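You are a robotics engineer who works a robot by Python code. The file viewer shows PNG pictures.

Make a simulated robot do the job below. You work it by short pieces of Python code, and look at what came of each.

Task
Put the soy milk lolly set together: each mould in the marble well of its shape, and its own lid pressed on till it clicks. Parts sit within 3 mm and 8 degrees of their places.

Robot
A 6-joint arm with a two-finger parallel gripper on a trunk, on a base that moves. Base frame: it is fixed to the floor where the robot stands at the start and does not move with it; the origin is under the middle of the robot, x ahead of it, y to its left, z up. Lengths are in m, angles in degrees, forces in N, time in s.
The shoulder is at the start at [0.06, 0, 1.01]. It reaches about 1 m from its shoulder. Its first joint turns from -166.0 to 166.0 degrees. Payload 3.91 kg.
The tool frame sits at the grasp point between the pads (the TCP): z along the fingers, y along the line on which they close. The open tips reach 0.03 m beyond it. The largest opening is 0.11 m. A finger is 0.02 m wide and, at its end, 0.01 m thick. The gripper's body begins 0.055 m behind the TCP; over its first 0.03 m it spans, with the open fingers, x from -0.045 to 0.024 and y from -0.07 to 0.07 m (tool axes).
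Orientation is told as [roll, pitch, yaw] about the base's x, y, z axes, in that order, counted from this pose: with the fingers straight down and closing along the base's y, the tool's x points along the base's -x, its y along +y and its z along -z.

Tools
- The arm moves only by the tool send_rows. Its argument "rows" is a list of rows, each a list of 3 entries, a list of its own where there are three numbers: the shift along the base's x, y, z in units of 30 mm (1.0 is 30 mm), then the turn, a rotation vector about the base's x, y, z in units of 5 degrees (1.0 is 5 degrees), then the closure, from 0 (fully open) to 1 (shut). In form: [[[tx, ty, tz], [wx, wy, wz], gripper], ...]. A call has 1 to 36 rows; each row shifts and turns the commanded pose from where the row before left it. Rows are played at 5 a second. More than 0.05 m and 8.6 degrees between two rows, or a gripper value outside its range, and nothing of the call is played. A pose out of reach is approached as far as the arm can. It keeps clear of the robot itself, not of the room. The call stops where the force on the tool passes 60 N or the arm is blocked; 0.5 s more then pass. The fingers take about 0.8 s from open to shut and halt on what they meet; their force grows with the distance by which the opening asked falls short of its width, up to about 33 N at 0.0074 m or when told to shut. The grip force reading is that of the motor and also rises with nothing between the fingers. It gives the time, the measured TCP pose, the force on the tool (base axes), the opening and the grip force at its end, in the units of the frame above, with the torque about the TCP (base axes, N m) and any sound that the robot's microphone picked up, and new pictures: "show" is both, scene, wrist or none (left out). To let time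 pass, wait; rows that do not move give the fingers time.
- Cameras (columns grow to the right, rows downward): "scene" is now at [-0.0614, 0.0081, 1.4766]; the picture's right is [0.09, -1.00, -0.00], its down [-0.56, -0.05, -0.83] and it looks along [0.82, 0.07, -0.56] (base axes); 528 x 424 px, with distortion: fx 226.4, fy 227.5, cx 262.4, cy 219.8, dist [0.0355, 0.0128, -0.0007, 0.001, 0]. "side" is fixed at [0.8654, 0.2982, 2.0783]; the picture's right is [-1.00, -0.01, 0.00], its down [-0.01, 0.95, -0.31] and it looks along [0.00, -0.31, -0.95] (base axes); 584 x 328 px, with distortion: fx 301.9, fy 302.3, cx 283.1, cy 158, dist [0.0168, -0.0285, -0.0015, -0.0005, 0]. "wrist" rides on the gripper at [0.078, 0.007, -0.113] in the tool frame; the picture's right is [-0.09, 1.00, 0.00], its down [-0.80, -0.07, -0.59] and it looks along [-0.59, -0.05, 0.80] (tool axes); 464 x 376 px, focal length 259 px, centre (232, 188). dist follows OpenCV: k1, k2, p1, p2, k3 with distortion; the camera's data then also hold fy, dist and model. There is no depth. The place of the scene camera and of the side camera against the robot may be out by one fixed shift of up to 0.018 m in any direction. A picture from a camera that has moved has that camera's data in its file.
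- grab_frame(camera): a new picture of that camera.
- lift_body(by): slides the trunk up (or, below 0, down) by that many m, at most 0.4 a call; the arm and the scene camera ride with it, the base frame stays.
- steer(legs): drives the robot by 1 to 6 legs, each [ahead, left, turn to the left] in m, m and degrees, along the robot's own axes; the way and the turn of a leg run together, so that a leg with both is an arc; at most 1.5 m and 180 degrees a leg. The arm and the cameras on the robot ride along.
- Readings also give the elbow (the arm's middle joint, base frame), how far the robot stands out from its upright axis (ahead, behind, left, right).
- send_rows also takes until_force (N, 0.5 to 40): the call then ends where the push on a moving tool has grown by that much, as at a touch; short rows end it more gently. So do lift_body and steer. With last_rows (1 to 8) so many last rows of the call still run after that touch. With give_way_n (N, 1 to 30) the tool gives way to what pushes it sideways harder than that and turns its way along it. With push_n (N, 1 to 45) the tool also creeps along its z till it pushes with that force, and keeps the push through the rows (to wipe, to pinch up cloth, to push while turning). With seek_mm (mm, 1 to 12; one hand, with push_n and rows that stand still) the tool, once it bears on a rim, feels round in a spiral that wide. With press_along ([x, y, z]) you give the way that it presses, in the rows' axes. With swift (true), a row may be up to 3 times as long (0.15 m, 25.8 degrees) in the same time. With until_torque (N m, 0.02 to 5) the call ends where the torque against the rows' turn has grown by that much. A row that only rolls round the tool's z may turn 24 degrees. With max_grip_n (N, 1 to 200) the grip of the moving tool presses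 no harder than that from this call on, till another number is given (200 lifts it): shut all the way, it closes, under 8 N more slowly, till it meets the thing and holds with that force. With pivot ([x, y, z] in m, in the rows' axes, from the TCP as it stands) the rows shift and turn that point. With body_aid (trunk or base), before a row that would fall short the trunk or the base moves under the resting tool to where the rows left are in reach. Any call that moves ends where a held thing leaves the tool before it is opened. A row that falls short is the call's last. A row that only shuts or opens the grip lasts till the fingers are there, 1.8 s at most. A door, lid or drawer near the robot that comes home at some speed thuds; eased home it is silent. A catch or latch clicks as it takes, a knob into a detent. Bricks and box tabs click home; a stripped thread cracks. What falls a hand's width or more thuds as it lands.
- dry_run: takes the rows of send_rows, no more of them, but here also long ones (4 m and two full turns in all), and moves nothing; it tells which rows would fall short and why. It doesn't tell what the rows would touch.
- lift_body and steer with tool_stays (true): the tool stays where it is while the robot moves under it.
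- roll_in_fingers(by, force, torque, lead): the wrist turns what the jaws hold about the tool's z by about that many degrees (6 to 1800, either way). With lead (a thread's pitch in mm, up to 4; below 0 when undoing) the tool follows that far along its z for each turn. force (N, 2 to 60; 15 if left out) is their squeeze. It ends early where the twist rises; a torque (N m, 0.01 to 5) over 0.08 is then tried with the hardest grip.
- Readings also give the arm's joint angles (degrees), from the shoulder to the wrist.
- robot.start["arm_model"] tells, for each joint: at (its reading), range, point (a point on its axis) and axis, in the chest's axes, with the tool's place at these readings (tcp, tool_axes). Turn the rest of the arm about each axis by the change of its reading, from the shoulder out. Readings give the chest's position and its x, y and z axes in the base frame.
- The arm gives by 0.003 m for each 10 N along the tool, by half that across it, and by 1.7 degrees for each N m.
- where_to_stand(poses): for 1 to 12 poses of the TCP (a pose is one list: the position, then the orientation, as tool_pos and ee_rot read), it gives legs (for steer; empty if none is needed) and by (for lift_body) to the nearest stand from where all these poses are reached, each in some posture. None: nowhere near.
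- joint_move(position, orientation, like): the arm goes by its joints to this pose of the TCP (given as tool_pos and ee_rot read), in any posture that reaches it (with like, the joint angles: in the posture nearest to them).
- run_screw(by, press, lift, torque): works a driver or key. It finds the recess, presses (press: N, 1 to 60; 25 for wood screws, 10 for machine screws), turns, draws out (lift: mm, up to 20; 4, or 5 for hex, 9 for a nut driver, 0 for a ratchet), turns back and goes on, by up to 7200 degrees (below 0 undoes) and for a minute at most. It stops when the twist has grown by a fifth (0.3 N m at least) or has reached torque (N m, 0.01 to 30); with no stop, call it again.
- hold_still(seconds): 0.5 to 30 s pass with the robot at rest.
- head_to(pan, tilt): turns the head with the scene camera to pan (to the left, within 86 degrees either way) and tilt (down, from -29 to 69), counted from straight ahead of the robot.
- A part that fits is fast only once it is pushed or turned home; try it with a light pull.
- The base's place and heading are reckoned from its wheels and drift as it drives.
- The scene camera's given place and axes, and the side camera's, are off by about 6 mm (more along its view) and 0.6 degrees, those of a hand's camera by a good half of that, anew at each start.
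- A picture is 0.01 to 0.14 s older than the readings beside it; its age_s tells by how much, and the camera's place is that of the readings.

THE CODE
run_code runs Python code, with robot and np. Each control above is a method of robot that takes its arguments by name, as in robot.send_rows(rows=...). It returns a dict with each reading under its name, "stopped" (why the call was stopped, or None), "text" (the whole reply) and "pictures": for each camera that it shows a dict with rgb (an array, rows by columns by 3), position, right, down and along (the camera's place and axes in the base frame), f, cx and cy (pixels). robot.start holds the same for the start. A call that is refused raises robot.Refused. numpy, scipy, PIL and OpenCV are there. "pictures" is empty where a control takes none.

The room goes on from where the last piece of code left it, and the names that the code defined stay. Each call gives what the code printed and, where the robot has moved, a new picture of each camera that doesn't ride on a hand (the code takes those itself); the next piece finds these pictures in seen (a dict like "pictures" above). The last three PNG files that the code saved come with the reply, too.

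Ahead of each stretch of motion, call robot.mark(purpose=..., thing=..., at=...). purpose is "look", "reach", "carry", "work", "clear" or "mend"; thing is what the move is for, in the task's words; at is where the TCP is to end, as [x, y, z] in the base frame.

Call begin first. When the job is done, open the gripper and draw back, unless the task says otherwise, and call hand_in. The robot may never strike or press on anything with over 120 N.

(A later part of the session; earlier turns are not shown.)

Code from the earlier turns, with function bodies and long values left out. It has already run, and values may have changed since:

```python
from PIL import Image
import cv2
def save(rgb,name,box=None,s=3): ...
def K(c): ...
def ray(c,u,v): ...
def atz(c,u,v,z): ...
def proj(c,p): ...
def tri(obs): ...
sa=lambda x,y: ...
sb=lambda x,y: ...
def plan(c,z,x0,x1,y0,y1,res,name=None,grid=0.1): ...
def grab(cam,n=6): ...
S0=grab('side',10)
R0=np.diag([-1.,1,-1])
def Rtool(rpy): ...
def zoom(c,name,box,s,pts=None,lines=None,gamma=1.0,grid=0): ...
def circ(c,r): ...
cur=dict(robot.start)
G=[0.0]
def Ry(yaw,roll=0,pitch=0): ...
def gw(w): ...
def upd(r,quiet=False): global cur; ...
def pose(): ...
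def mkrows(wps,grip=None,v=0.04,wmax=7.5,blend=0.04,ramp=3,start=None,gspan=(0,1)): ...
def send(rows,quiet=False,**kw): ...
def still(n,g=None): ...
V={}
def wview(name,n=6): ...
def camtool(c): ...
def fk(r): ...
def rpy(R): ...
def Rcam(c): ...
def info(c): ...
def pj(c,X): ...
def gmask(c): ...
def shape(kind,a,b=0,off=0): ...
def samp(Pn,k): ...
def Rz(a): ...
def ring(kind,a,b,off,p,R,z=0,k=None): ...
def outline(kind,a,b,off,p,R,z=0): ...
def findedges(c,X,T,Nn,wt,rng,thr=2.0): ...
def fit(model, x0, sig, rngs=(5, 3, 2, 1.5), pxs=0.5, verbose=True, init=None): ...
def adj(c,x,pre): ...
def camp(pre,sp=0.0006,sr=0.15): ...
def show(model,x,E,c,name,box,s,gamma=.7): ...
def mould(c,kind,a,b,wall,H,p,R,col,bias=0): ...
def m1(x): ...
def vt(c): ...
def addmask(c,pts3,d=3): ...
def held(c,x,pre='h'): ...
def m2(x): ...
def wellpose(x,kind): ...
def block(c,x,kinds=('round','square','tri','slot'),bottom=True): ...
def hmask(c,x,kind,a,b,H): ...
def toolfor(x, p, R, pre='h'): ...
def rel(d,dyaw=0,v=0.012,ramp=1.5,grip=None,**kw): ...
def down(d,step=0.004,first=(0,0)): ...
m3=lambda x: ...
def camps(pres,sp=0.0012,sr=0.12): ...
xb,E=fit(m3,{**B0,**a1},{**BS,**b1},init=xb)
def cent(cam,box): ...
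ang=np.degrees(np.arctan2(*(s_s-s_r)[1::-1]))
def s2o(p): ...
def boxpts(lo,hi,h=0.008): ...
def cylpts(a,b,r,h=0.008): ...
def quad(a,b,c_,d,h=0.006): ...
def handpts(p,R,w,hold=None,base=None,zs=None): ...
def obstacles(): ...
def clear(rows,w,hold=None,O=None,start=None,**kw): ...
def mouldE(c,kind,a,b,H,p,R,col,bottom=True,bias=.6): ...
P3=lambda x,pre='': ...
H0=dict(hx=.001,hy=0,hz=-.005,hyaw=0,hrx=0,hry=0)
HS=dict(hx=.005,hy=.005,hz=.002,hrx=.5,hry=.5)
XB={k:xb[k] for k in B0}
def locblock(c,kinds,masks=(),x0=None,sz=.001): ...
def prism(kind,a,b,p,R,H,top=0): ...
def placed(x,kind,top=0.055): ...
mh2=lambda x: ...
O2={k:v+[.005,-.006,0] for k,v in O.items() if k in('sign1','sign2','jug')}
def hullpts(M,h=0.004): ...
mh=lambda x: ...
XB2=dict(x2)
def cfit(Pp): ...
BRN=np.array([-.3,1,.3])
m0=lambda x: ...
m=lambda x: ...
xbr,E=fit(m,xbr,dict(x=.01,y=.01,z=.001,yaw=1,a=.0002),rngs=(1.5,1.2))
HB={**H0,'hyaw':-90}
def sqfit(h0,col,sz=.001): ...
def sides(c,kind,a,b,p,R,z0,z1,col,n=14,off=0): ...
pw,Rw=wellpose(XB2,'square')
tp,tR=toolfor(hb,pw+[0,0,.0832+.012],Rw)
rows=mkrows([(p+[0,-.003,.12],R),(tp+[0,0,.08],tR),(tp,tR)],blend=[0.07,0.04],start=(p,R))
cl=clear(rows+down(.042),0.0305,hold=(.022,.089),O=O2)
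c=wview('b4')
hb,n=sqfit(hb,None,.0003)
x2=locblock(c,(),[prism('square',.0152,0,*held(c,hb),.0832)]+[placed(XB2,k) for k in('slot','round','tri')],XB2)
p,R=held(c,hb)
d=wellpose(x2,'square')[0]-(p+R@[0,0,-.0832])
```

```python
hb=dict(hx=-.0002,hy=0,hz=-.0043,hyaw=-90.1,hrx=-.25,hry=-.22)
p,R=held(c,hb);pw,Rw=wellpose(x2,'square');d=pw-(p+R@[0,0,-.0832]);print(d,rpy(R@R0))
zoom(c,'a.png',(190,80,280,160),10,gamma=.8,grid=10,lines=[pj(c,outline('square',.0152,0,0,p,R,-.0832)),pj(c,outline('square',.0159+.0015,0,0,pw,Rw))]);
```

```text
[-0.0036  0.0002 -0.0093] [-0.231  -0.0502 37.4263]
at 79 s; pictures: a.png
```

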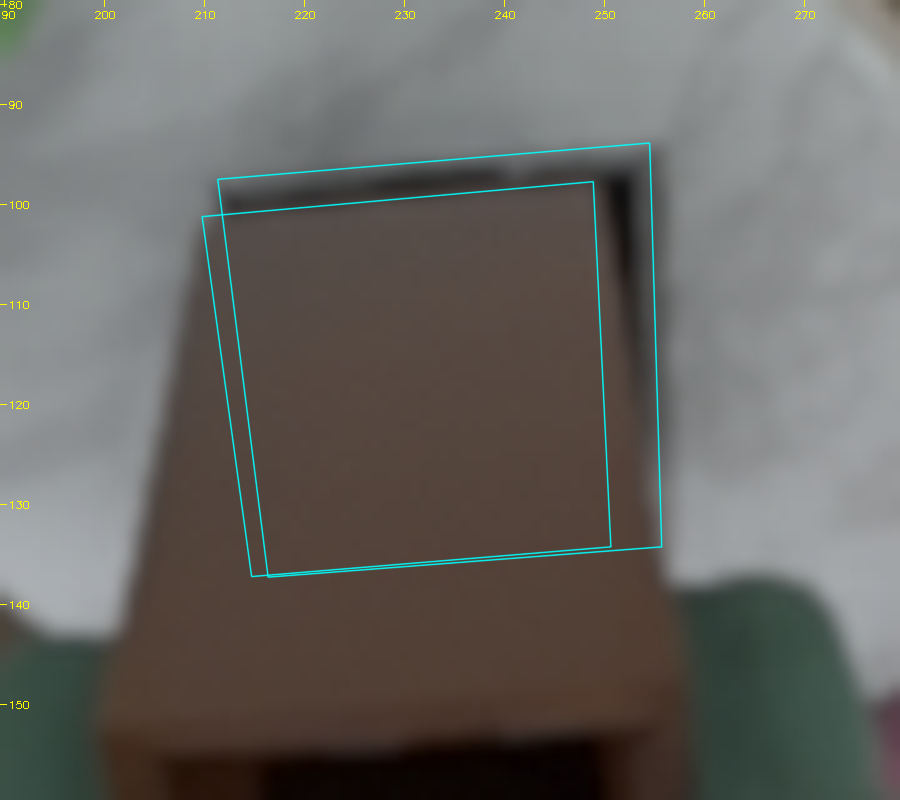

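```python
rows=[[[d[0]/.03,d[1]/.03,-.002/.03],[0,0,-.3/5],G[0]]]+down(-d[2]+0.036,0.005)
send(rows,until_force=5)
c=wview('b5');p,R=held(c,hb);print(p+R@[0,0,-.0832],rpy(R@R0))
x2=locblock(c,(),[prism('square',.0152,0,*held(c,hb),.06)]+[placed(XB2,k) for k in('slot','round','tri')],XB2);print('top above block',p[2]-x2['bz'])
zoom(c,'b.png',(170,80,300,220),5,gamma=.7,grid=10,lines=[pj(c,outline('square',.0152,0,0,p,R))]);
```

```text
time: 81.7
tool_pos: [1.2396, -0.1676, 0.8409]
ee_rot: [0.2, 0.5, 127.0]
ft_force: [0.0, 1.0, -0.3]
wrist_torque: [0.03, 0.01, 0.0]
gripper_width: 0.0303
gripper_force: 22.8
joint angles: [-23.8, 55.4, 0.0, 101.5, 0.1, 23.5, -22.7]
joints allow a turn about the tool's z of: [190.0, -150.0]
trunk travel left (down, up): [-0.527, 0.013]
robot x, y, heading: [1.2714, -0.6459, 80.6]
stopped in row 11: the force on the tool changed by as much as was asked; the commanded pose now lies on the row's line, as far along as the tool got
[ 1.2403 -0.167   0.7536] [-0.2128 -0.0588 36.8607]
n 44 med|r| 0.07 rms 0.11 bx=1.2751(0.0003) by=-0.1717(0.0001) bz=0.7813(0.0003) byaw=-8.0019(0.0764)
top above block 0.055497557679075826
at 82 s; pictures: scene, side, a.png, b.png
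```

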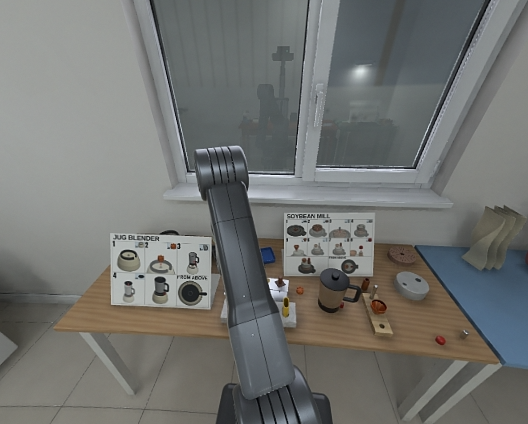

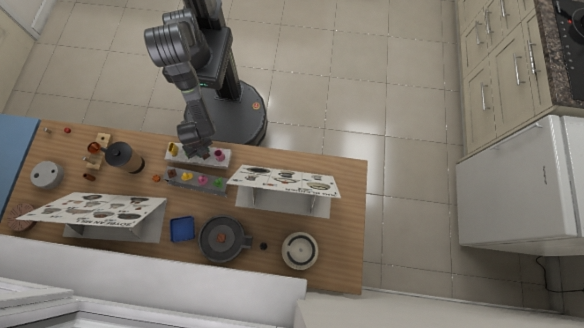

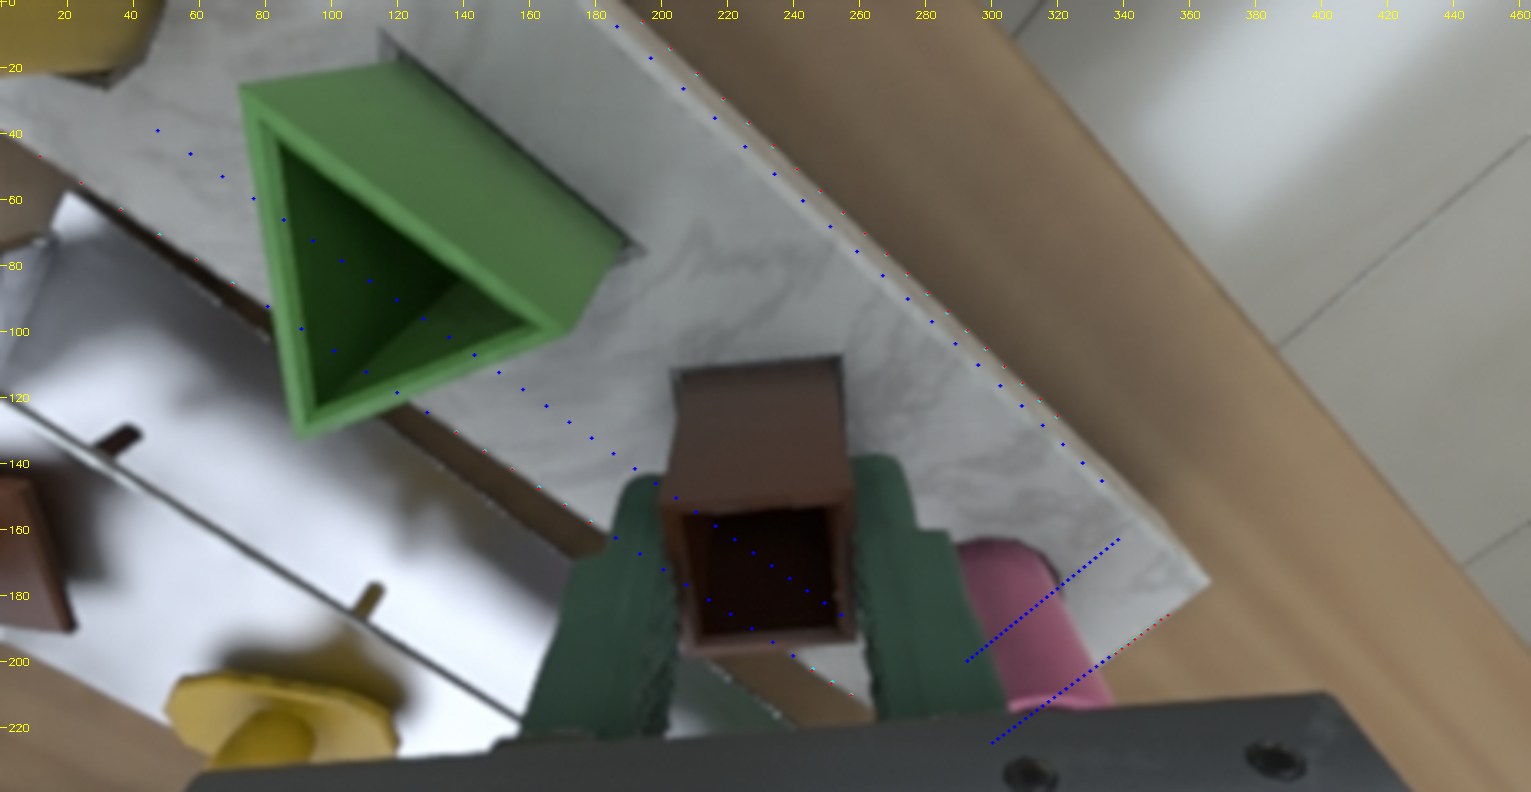

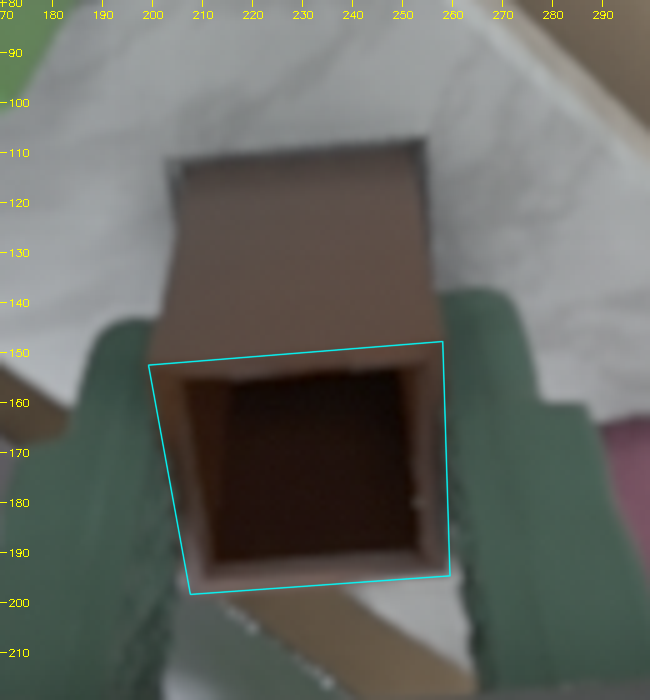

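```python
XB2=dict(x2)
print('brown tip',tri([(V['b4'],66,115),(V['b5'],40,131),(V['g5'],150,174),(V['g7'],135.5,197)]))
print('yel tip',tri([(V['b4'],129.5,159.5),(V['b5'],114,178.5)]))
print('brown vertex',tri([(V['b4'],49,124),(V['b5'],8.5,145),(V['g5'],146.5,190)]))
print('rack top corner',tri([(V['b4'],3,76),(V['g5'],110,162.5),(V['g7'],83,191.5)]))
c=V['p9'];x9=locblock(c,('square','tri'),[placed(XB,k) for k in('slot','round')],XB)
p9=dict(c);p9['position']=c['position']+[XB2[k]-x9[k] for k in('bx','by','bz')];V['p9s']=p9
print('brown vertex2',tri([(V['b4'],49,124),(p9,119.5,196.5)]))
ims=[plan(v,0.822,1.10,1.44,-0.14,0.0,0.00025,None,0.02) for v in(p9,V['b4'])]
Image.fromarray(np.vstack(ims)).save('a.png')
Sx=dict(S0);Mz=Rz(xb['byaw']-ang)
Sx['position']=s2o(S0['position'])+[XB2['bx']-XB['bx'],XB2['by']-XB['by'],0]
for k in('right','down','along'):Sx[k]=Mz@S0[k]
plan(Sx,0.822,1.10,1.44,-0.14,0.0,0.00025,'b.png',0.02);
```

```text
brown tip (array([ 1.3707, -0.0713,  0.7503]), [np.float64(0.000550886151040021), np.float64(0.0003403060076738735), np.float64(0.000817909779274911), np.float64(0.000822062275277168)])
yel tip (array([ 1.3023, -0.0604,  0.7551]), [np.float64(0.000599526004295351), np.float64(0.0005995260042956829)])
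brown vertex (array([ 1.3611, -0.0939,  0.8062]), [np.float64(0.0013871112621553822), np.float64(0.0010964704406532478), np.float64(0.0009670031971770416)])
rack top corner (array([ 1.4005, -0.1052,  0.7932]), [np.float64(0.0008069917616884566), np.float64(0.00039846793281274383), np.float64(0.0008355120523402025)])
n 173 med|r| 0.10 rms 0.16 bx=1.2703(0.0001) by=-0.1694(0.0001) bz=0.7828(0.0002) byaw=-7.9012(0.0645)
brown vertex2 (array([ 1.3579, -0.0973,  0.8124]), [np.float64(0.001389098291633116), np.float64(0.0013890982916331185)])
at 82 s; pictures: a.png, b.png
```

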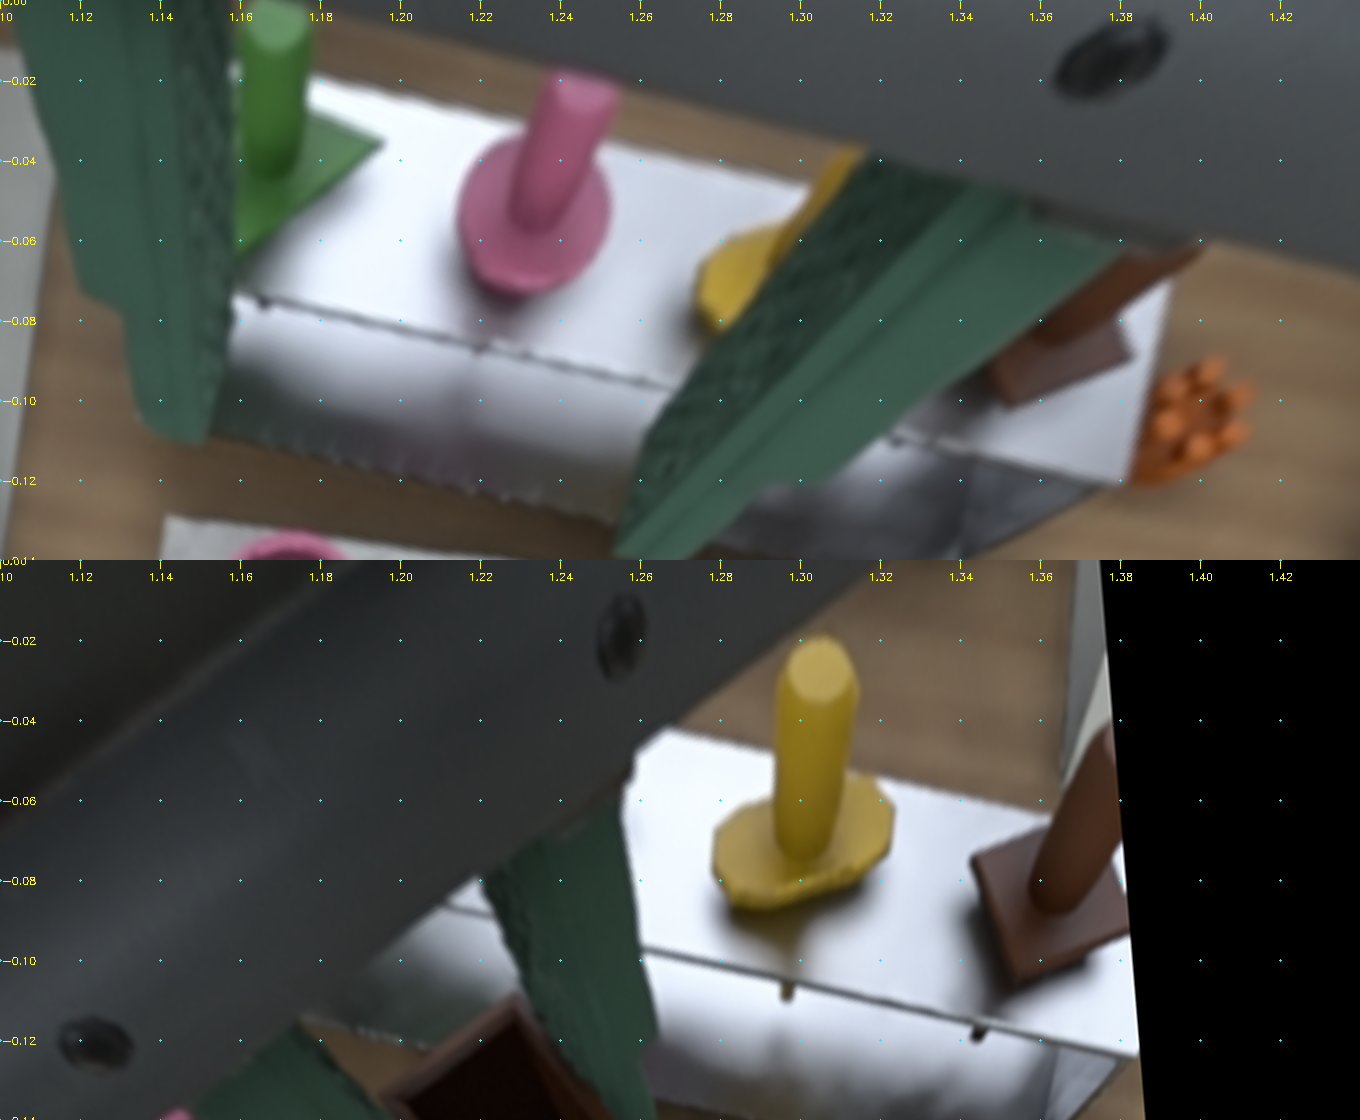

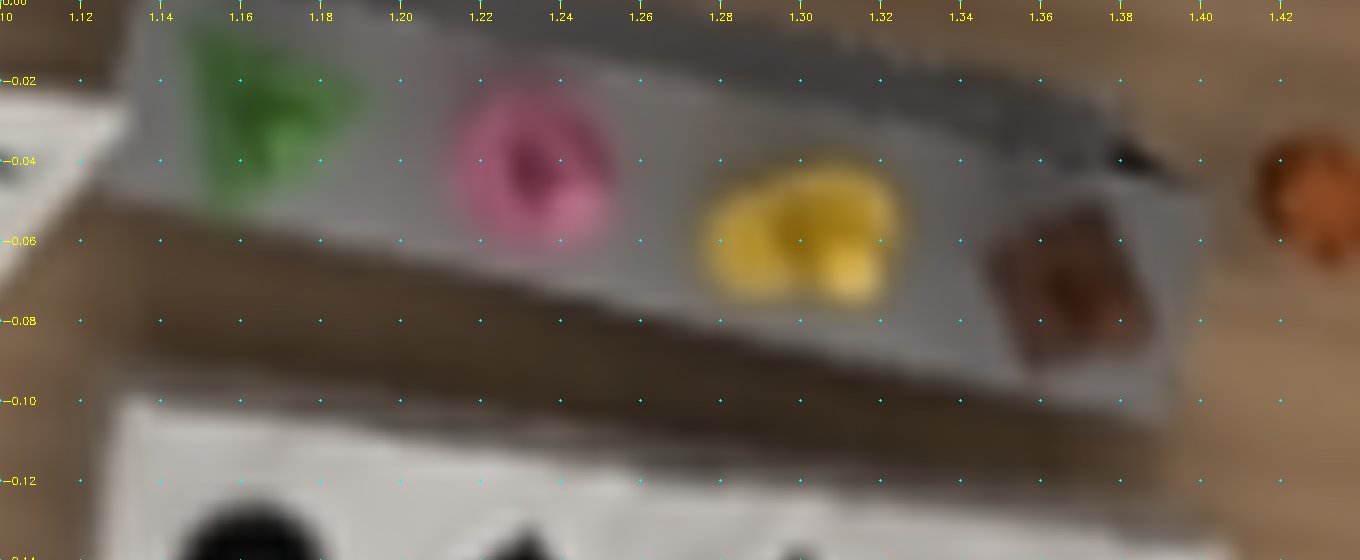

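```python
O2['brown']=hullpts(placed(XB2,'square'))
LID={'square':(1.3705,-.0725,20),'slot':(1.3025,-.060,20),'round':(1.2355,-.045,0),'tri':(1.168,-.031,8)}
p,R=vt(c)
robot.mark(purpose='clear',thing='brown square mould',at=(p+[0,0,.06]).tolist())
send(still(1,gw(0.044)),quiet=True);print(cur['gripper_width']);assert cur['gripper_width']>0.04
c=wview('b6')
tp=np.array([1.3705,-.0725,.892])
rows=mkrows([(p+[0,0,.07],R),(tp+[0,0,.025],110),(tp,110)],start=(p,R),v=0.035,blend=[0.035,.03],ramp=2.5)
cl=clear(rows+down(.05),.044,O={k:v for k,v in O2.items() if k!='brown'});print(cl);assert min(v[0] for v in cl.values())>.008
robot.mark(purpose='reach',thing='brown square lid',at=[tp[0],tp[1],.841])
send(rows)
c=wview('lb1');zoom(c,'a.png',(100,20,464,230),4.2,gamma=.7,grid=20);
```

```text
0.0442
{'yellow': (0.014, 'fing', 7), 'pink': (0.015, 'fing', 0), 'green': (0.001, 'fing', 6), 'jug': (0.001, 'cam', 10), 'sign2': (0.036, 'body', 24), 'handle': (0.073, 'cam', 24)}
Traceback (most recent call last):
  File "code44", line 10, in <module>
    cl=clear(rows+down(.05),.044,O={k:v for k,v in O2.items() if k!='brown'});print(cl);assert min(v[0] for v in cl.values())>.008
                                                                                               ^^^^^^^^^^^^^^^^^^^^^^^^^^^^^^^^^^^
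AssertionError
at 82 s; pictures: scene, side
```

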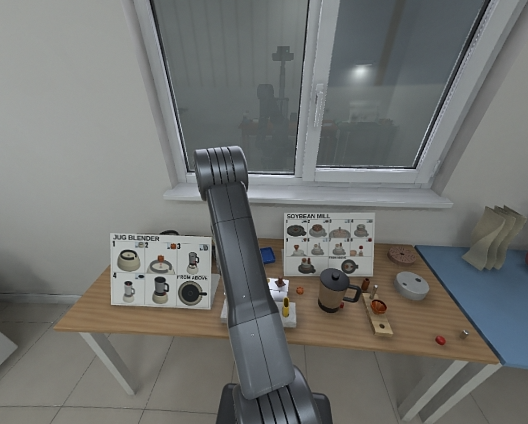

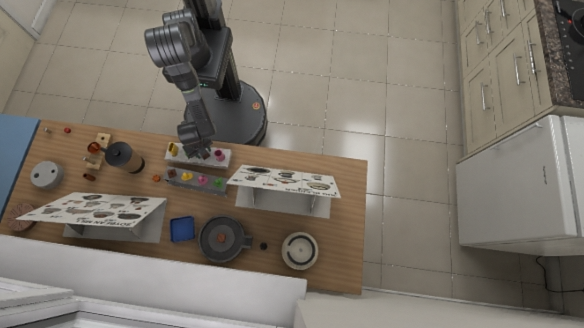

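```python
def now():
    cc=V[list(V)[-1]] if False else c
    assert np.linalg.norm(vt(cc)[0]-pose()[0])<.005;return vt(cc)
c=V['b6'];p,R=now()
rows=mkrows([(p+[0,0,.07],R),(tp+[0,0,.025],110),(tp,110)],start=(p,R),v=0.035,blend=[0.035,.03],ramp=2.5)
cl=clear(rows+down(.05),.044,O={k:v for k,v in O2.items() if k!='brown'});print(cl);assert min(v[0] for v in cl.values())>.008
robot.mark(purpose='reach',thing='brown square lid',at=[tp[0],tp[1],.841])
send(rows)
c=wview('lb1');zoom(c,'a.png',(100,20,464,230),4.2,gamma=.7,grid=20);
```

```text
{'yellow': (0.071, 'fing', 19), 'pink': (0.015, 'fing', 0), 'green': (0.021, 'fing', 0), 'jug': (0.09, 'body', 21), 'sign2': (0.094, 'fing', 21)}
time: 84.6
tool_pos: [1.3706, -0.072, 0.8925]
ee_rot: [0.0, -0.4, 110.1]
ft_force: [0.0, 0.1, 0.1]
wrist_torque: [0.02, -0.01, -0.03]
gripper_width: 0.0442
gripper_force: 0.1
joint angles: [-6.6, 54.4, 0.0, 84.6, 0.2, 40.6, -23.2]
joints allow a turn about the tool's z of: [190.0, -150.0]
trunk travel left (down, up): [-0.527, 0.013]
robot x, y, heading: [1.2714, -0.6459, 80.6]
at 85 s; pictures: scene, side, a.png
```

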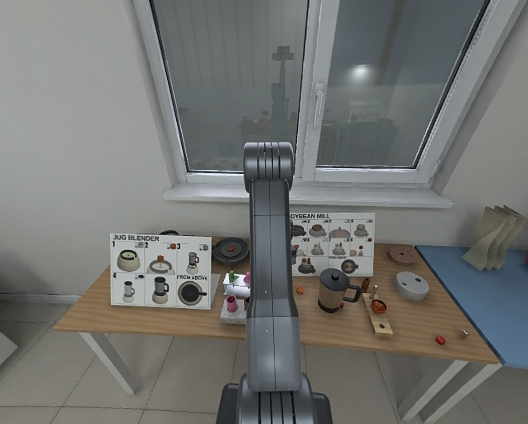

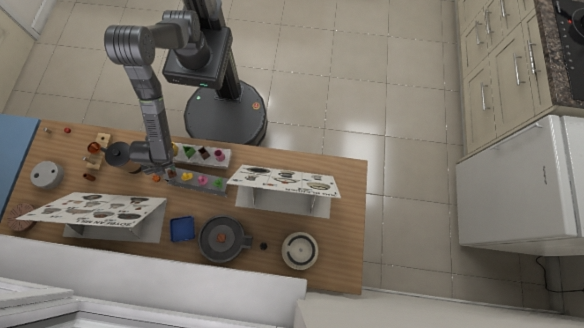

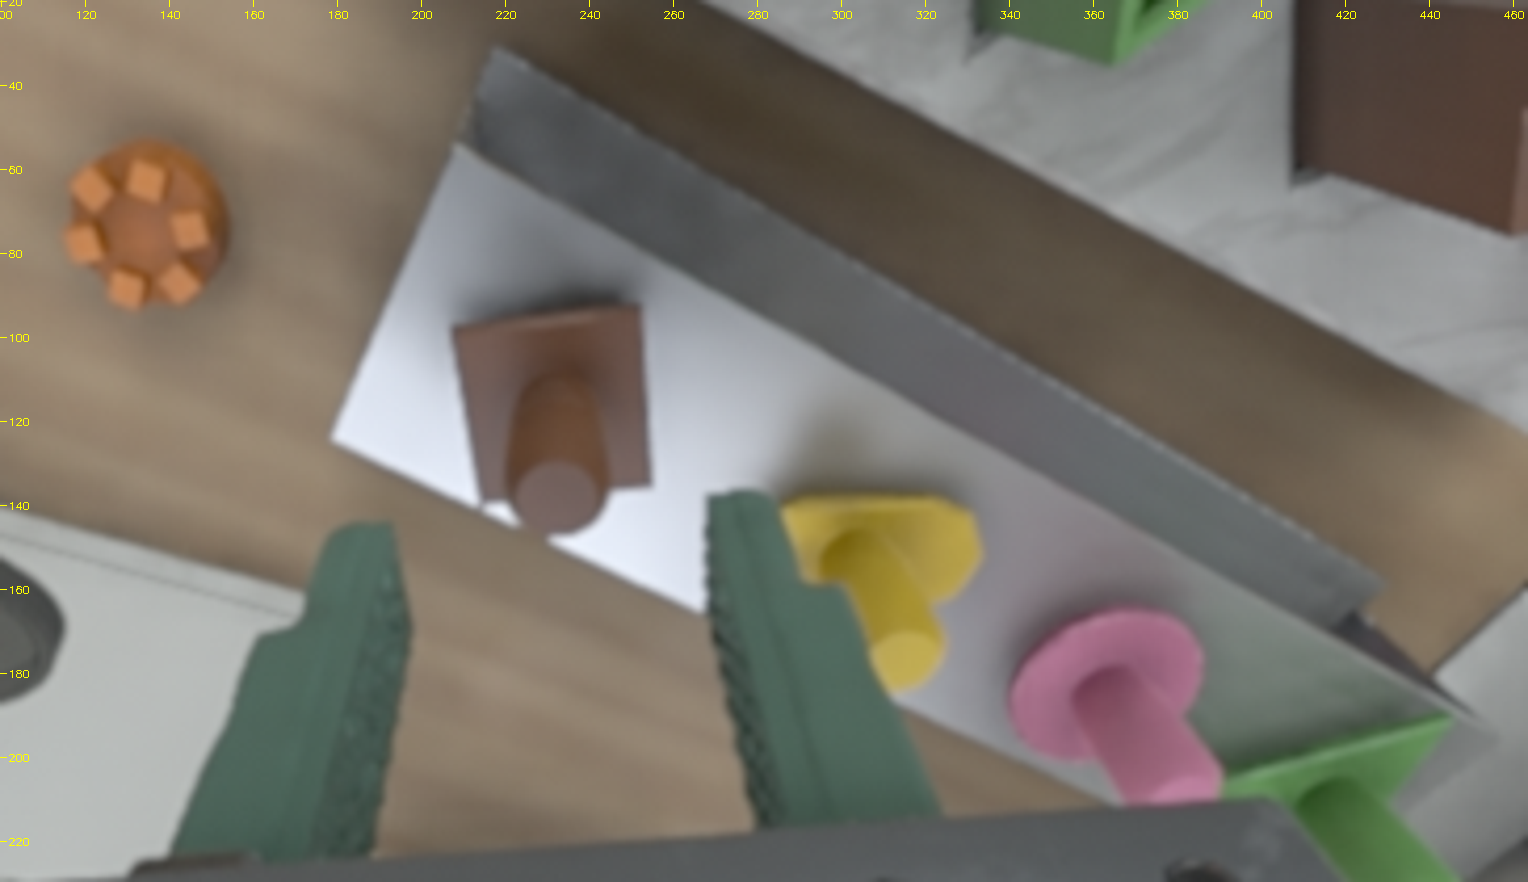

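```python
MA={'square':(.0152,0),'slot':(.0109,.0129),'round':(.0184,0),'tri':(.0134,0)}
def inhull(c,X,M,d=2):
    h=cv2.convexHull(pj(c,M).astype(np.float32));return np.array([cv2.pointPolygonTest(h,(float(u),float(v)),True)>-d for u,v in pj(c,X)])
def lidE(c,kind,p,R,x,col=None,handle=True):
    a,b=MA[kind];o=[];Hm=prism('round',x['r'],0,p,R,0,x['hh'])
    for z,sg in((0,-1),(-x['t'],1)):
        g=ring(kind,a,b,x['dl'],p,R,z);face=((c['position']-g[0])*g[2]).sum(1)
        o.append((c,g,col,(face*sg>0)&~inhull(c,g[0],Hm),0))
    if handle:
        o+=sides(c,'round',x['r'],0,p,R,.010,x['hh']-.007,None,8)
        g=ring('round',x['rt'],0,0,p,R,x['hh']);o.append((c,tuple(q[::2] for q in g),None,None,0))
    return o
L0=dict(z=.807,dl=.002,t=.003,r=.0085,rt=.0068,hh=.034)
for k,v in LID.items():L0.update({k+'x':v[0],k+'y':v[1],k+'yaw':v[2]})
def ml(x):
    o=[]
    for cc,ks in((V['lb1'],LID),(adj(V['b4'],x,'c'),('square','slot')),(adj(V['p9s'],x,'e'),('round','tri','square'))):
        for k in ks:o+=lidE(cc,k,np.array([x[k+'x'],x[k+'y'],x['z']]),Rz(x[k+'yaw']),x)
    return o
a1,b1=camps('ce')
LS=dict(z=.005,dl=.001,t=.001,r=.001,rt=.001,hh=.004,**b1)
for k in LID:LS.update({k+'x':.004,k+'y':.004,k+'yaw':4})
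LS.pop('roundyaw')
xl,E=fit(ml,{**L0,**a1},LS,rngs=(3,2.5,2,1.5,1.2))
show(ml,xl,E,c,'a.png',(190,80,464,225),5.5);show(ml,xl,E,V['b4'],'b.png',(0,100,160,235),5)
```

```text
n 397 med|r| 0.28 rms 0.48 z=0.8101(0.0008) dl=0.0021(0.0001) t=0.0098(0.0003) r=0.0088(0.0001) rt=0.0091(0.0001) hh=0.0274(0.0003) squarex=1.3702(0.0001) squarey=-0.0712(0.0003) squareyaw=21.4590(0.5336) slotx=1.3030(0.0004) sloty=-0.0578(0.0004) slotyaw=19.7751(0.6875) roundx=1.2353(0.0006) roundy=-0.0430(0.0004) trix=1.1667(0.0009) triy=-0.0283(0.0005) triyaw=6.7864(0.8349) cdx=0.0012(0.0006) cdy=0.0014(0.0006) cdz=-0.0004(0.0005) crx=-0.0071(0.1043) cry=-0.0607(0.1037) crz=0.0281(0.1057) edx=-0.0008(0.0009) edy=0.0013(0.0007) edz=-0.0001(0.0005) erx=0.0104(0.0982) ery=0.1189(0.0939) erz=0.0165(0.0905)
at 85 s; pictures: a.png, b.png
```

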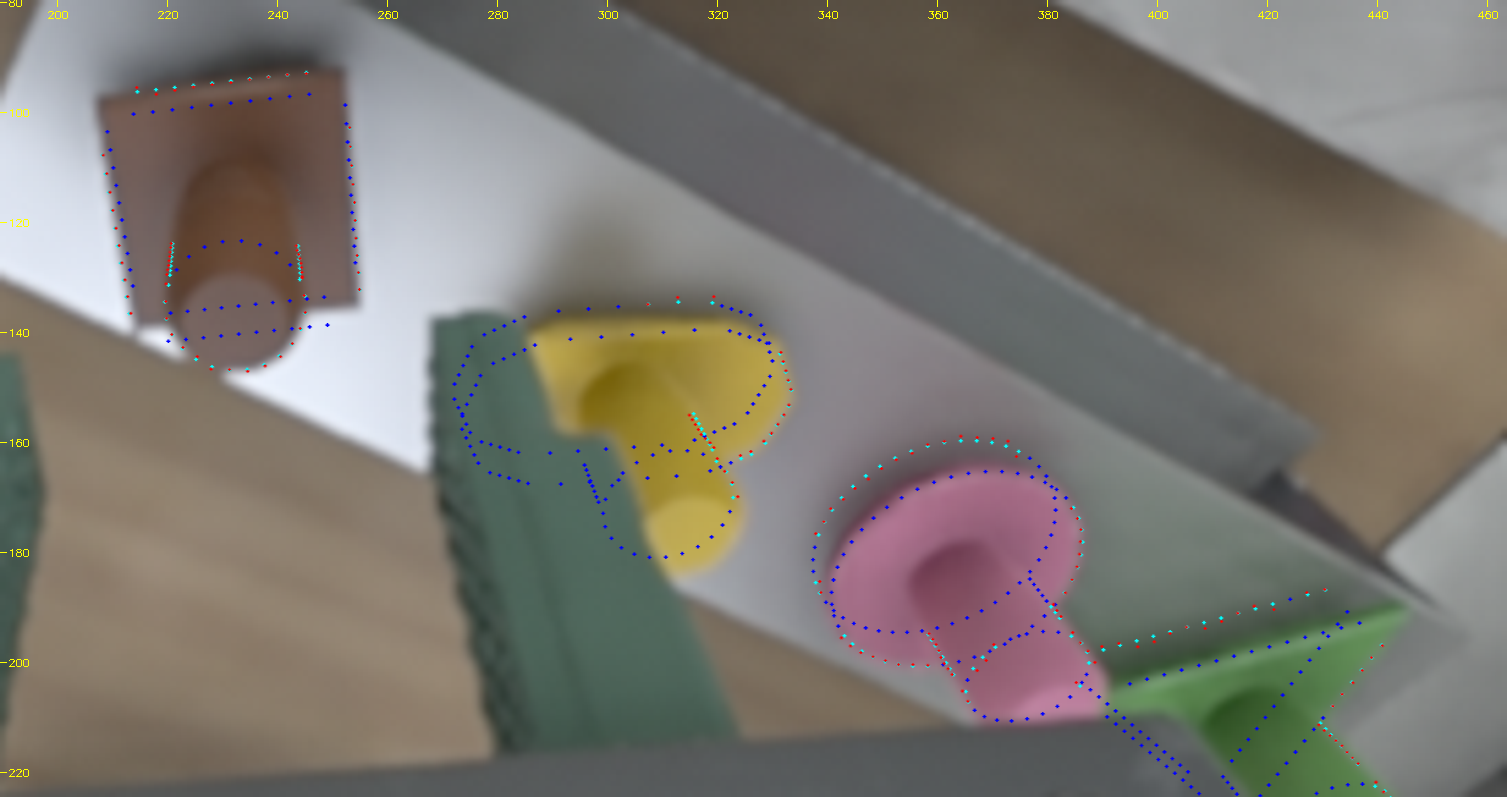

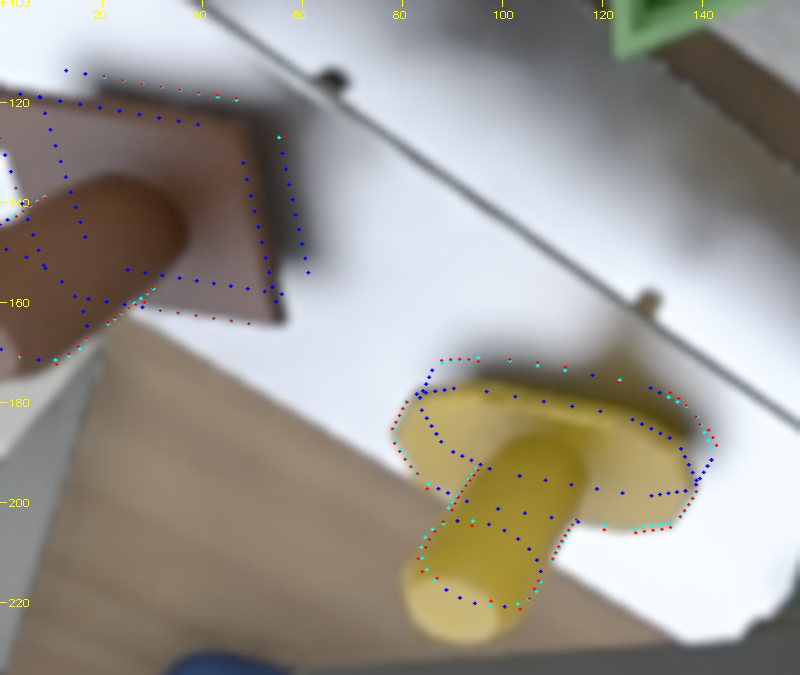

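```python
CH={'square':np.array([-1,.5,.5])*2,'slot':np.array([-.5,-.5,1]),'round':np.array([-.8,1,-.2]),'tri':np.array([.3,-1,.7])*1.5}
def lidE(c,kind,p,R,x,handle=True,extra=None):
    a,b=MA[kind];o=[];Hm=prism('round',x['r'],0,p,R,0,x['hh']);col=CH[kind]
    for z,sg in((0,-1),(-x['t'],1)):
        g=ring(kind,a,b,x['dl'],p,R,z);face=((c['position']-g[0])*g[2]).sum(1)
        o.append((c,g,col,(face*sg>0)&~inhull(c,g[0],Hm),0))
    if handle:
        g=tuple(q[::2] for q in ring('round',x['rt'],0,0,p,R,x['hh']));face=((c['position']-g[0])*g[2]).sum(1)/np.linalg.norm((c['position']-p)[:2])
        o.append((c,g,np.array([0,-.3,-1]),face>.3,0));o.append((c,g,col,face<-.75,0))
    return o
L0.update(z=.81,hh=.033,rt=.0068,r=.009,t=.003);L0.update({k+q:xl[k+q] for k in LID for q in('x','y','yaw')})
LS.pop('r');LS['t']=.0003;LS['rt']=.0003
xl,E=fit(ml,{**L0,**a1},LS,rngs=(2.5,2,1.5,1.2),init={k:xl[k] for k in a1})
show(ml,xl,E,c,'a.png',(190,80,464,225),5.5);show(ml,xl,E,V['b4'],'b.png',(0,100,160,235),5)
```

```text
n 319 med|r| 0.23 rms 0.37 z=0.8118(0.0008) dl=0.0015(0.0001) t=0.0031(0.0002) rt=0.0064(0.0001) hh=0.0364(0.0002) squarex=1.3712(0.0001) squarey=-0.0741(0.0003) squareyaw=21.3375(0.4743) slotx=1.3040(0.0004) sloty=-0.0594(0.0004) slotyaw=19.1571(0.5407) roundx=1.2364(0.0006) roundy=-0.0436(0.0004) trix=1.1673(0.0009) triy=-0.0292(0.0005) triyaw=8.8567(0.7765) cdx=0.0018(0.0006) cdy=-0.0007(0.0006) cdz=0.0004(0.0005) crx=0.0428(0.1031) cry=-0.0144(0.0973) crz=-0.1414(0.1021) edx=-0.0009(0.0009) edy=-0.0004(0.0007) edz=0.0008(0.0005) erx=0.0898(0.0994) ery=0.0366(0.0924) erz=-0.1086(0.0870)
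at 85 s; pictures: a.png, b.png
```

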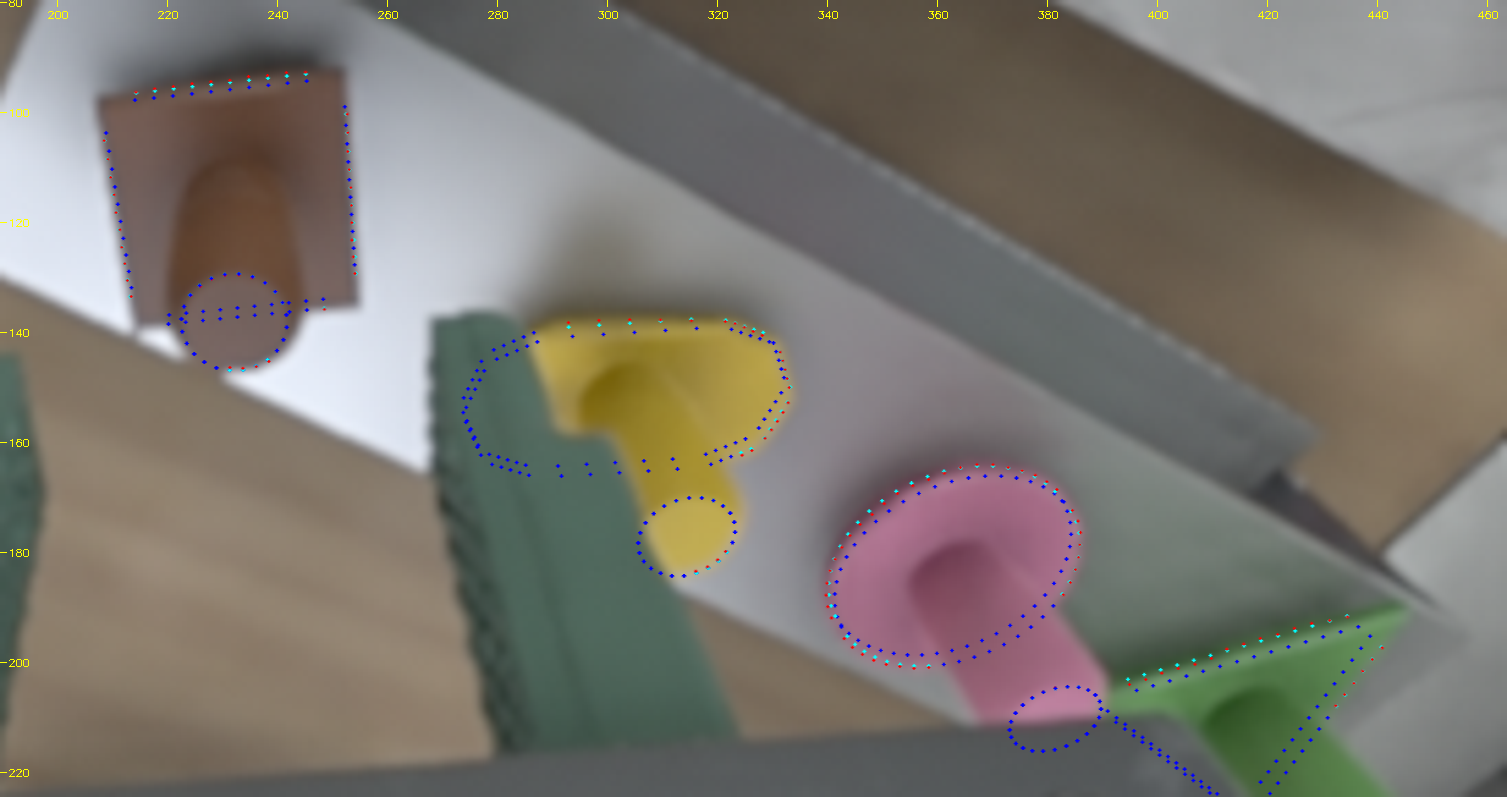

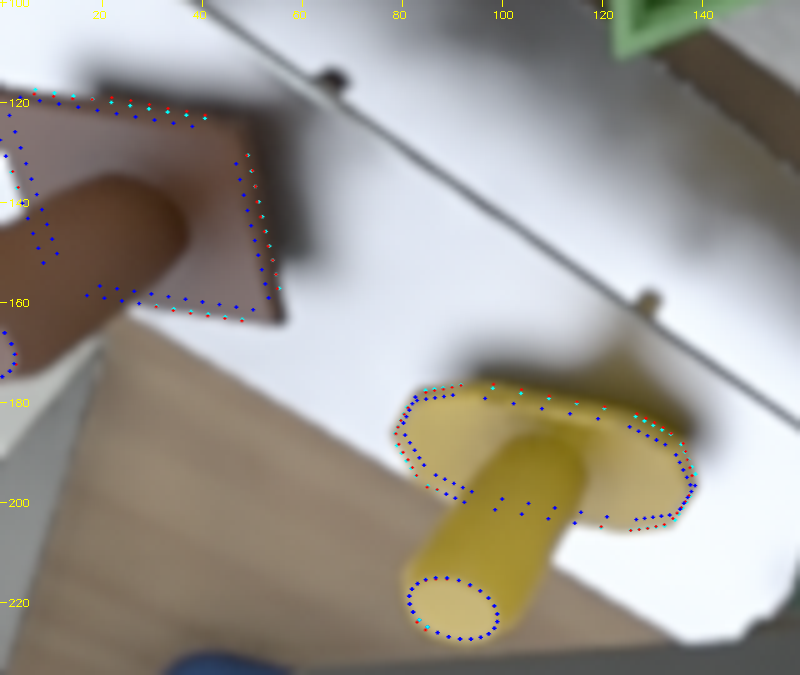

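```python
LG=dict(dl=.0017,t=.003,r=.009,rt=.0064,hh=.0364)
def lidpose(x,k): return np.array([x[k+'x'],x[k+'y'],x['z']]),Rz(x[k+'yaw'])
HL=dict(hx=.001,hy=0,hz=-.0325,hyaw=-90,hrx=0,hry=0)
tp,tR=toolfor(HL,*lidpose(xl,'square'))
send(mkrows([(tp,tR)],start=now(),v=0.02,ramp=2,grip=gw(.034)))
c=wview('lb2')
mh=lambda x:lidE(c,'square',*held(c,x),LG)
hl,E=fit(mh,HL,{**HS,'hyaw':2,'hz':.001},rngs=(3,2,1.5));show(mh,hl,E,c,'a.png',(150,80,400,230),5.5)
```

```text
time: 86.4
tool_pos: [1.3715, -0.0767, 0.8454]
ee_rot: [0.0, -0.2, 111.0]
ft_force: [0.3, 1.0, 0.8]
wrist_torque: [-0.02, 0.03, 0.02]
gripper_width: 0.0332
gripper_force: 0.1
joint angles: [-6.5, 59.8, 0.0, 84.4, 0.1, 35.6, -24.1]
joints allow a turn about the tool's z of: [190.0, -140.0]
trunk travel left (down, up): [-0.527, 0.013]
robot x, y, heading: [1.2714, -0.6459, 80.6]
n 27 med|r| 0.18 rms 0.20 hx=-0.0001(0.0003) hy=0.0004(0.0002) hz=-0.0314(0.0007) hyaw=-88.9917(0.5763) hrx=0.2662(0.2557) hry=0.4240(0.2928)
at 86 s; pictures: scene, side, a.png
```

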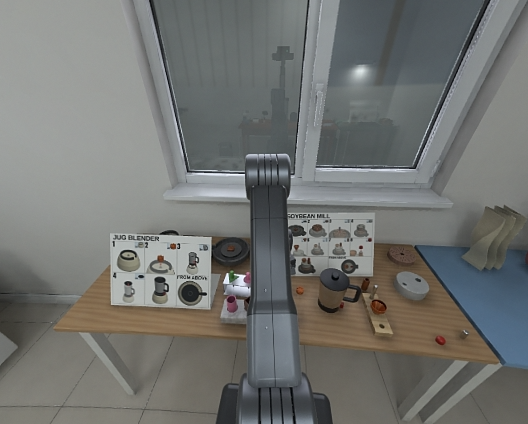

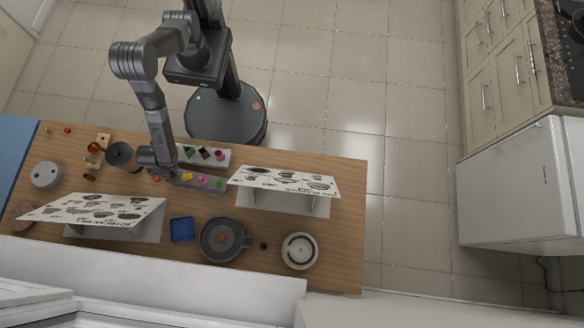

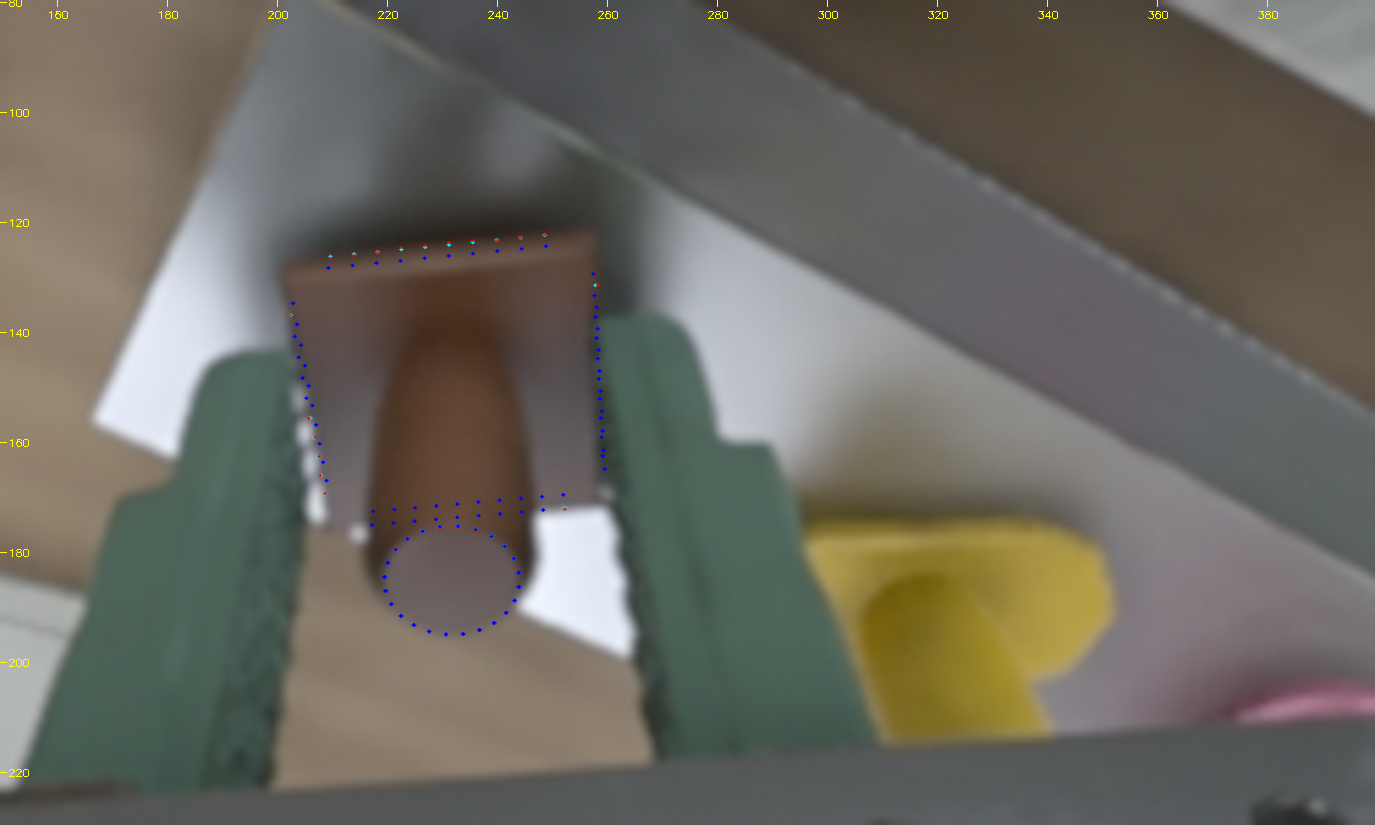

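```python
send(still(1,1.0),max_grip_n=200)
assert .012<cur['gripper_width']<.02
c=wview('lb3')
hl=dict(hx=-.0001,hy=0,hz=-.032,hyaw=-89.2,hrx=0,hry=0)
hl,E=fit(mh,hl,dict(hx=.003,hy=.0005,hyaw=2,hrx=.5),rngs=(3,2,1.5));show(mh,hl,E,c,'c.png',(170,90,300,220),5)
MT=0.0547
def mouldtop(x,k,rot=0): p,R=wellpose(x,k);return p+[0,0,MT],R@Rz(rot)
pm,Rm=mouldtop(XB2,'square')
tp,tR=toolfor({**hl,'hrx':0},pm+[0,0,.07],Rm);p,R=now()
rows=mkrows([(p+[0,0,.115],R),(tp+[0,0,.022],tR),(tp,tR)],start=(p,R),v=0.03,blend=[0.035,.03],ramp=2.5)
cl=clear(rows,.017,hold=(.003,.096),O=O2);print(cl,tp,rpy(tR))
robot.mark(purpose='carry',thing='brown square lid',at=[tp[0],tp[1],.871])
send(rows)
c=wview('lb4');zoom(c,'a.png',(100,20,400,220),5,gamma=.7,grid=20,lines=[pj(c,outline('square',.0152,0,0,pm,Rm)),pj(c,outline('square',.0152,0,.0017,*held(c,hl)))]);
```

```text
time: 87.0
tool_pos: [1.3714, -0.0768, 0.8456]
ee_rot: [0.1, -0.1, 111.0]
ft_force: [0.1, 0.4, -0.7]
mean force: [-0.01, 0.09, 0.1]
wrist_torque: [0.02, -0.02, 0.0]
gripper_width: 0.0166
gripper_force: 33.2
joint angles: [-6.5, 59.8, 0.0, 84.4, 0.1, 35.7, -24.1]
joints allow a turn about the tool's z of: [190.0, -140.0]
trunk travel left (down, up): [-0.527, 0.013]
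robot x, y, heading: [1.2714, -0.6459, 80.6]
n 21 med|r| 0.24 rms 0.33 hx=0.0004(0.0001) hy=0.0001(0.0003) hyaw=-88.7840(0.7484) hrx=-0.0990(0.3737)
{'sign2': (0.099, 'held', 0), 'yellow': (0.067, 'fing', 0), 'green': (0.037, 'held', 7), 'brown': (0.014, 'held', 11), 'jug': (0.088, 'body', 0), 'pink': (0.049, 'held', 11)} [ 1.2411 -0.1671  0.938 ] [  0.       0.     125.7821]
time: 89.9
tool_pos: [1.241, -0.1677, 0.9368]
ee_rot: [-0.1, 0.1, 126.1]
ft_force: [0.1, 0.6, -0.2]
wrist_torque: [-0.01, 0.01, 0.04]
gripper_width: 0.0166
gripper_force: 33.0
joint angles: [-23.7, 41.9, 0.0, 102.7, -0.3, 35.6, -21.7]
joints allow a turn about the tool's z of: [190.0, -150.0]
trunk travel left (down, up): [-0.527, 0.013]
robot x, y, heading: [1.2714, -0.6459, 80.6]
at 90 s; pictures: scene, side, c.png, a.png
```

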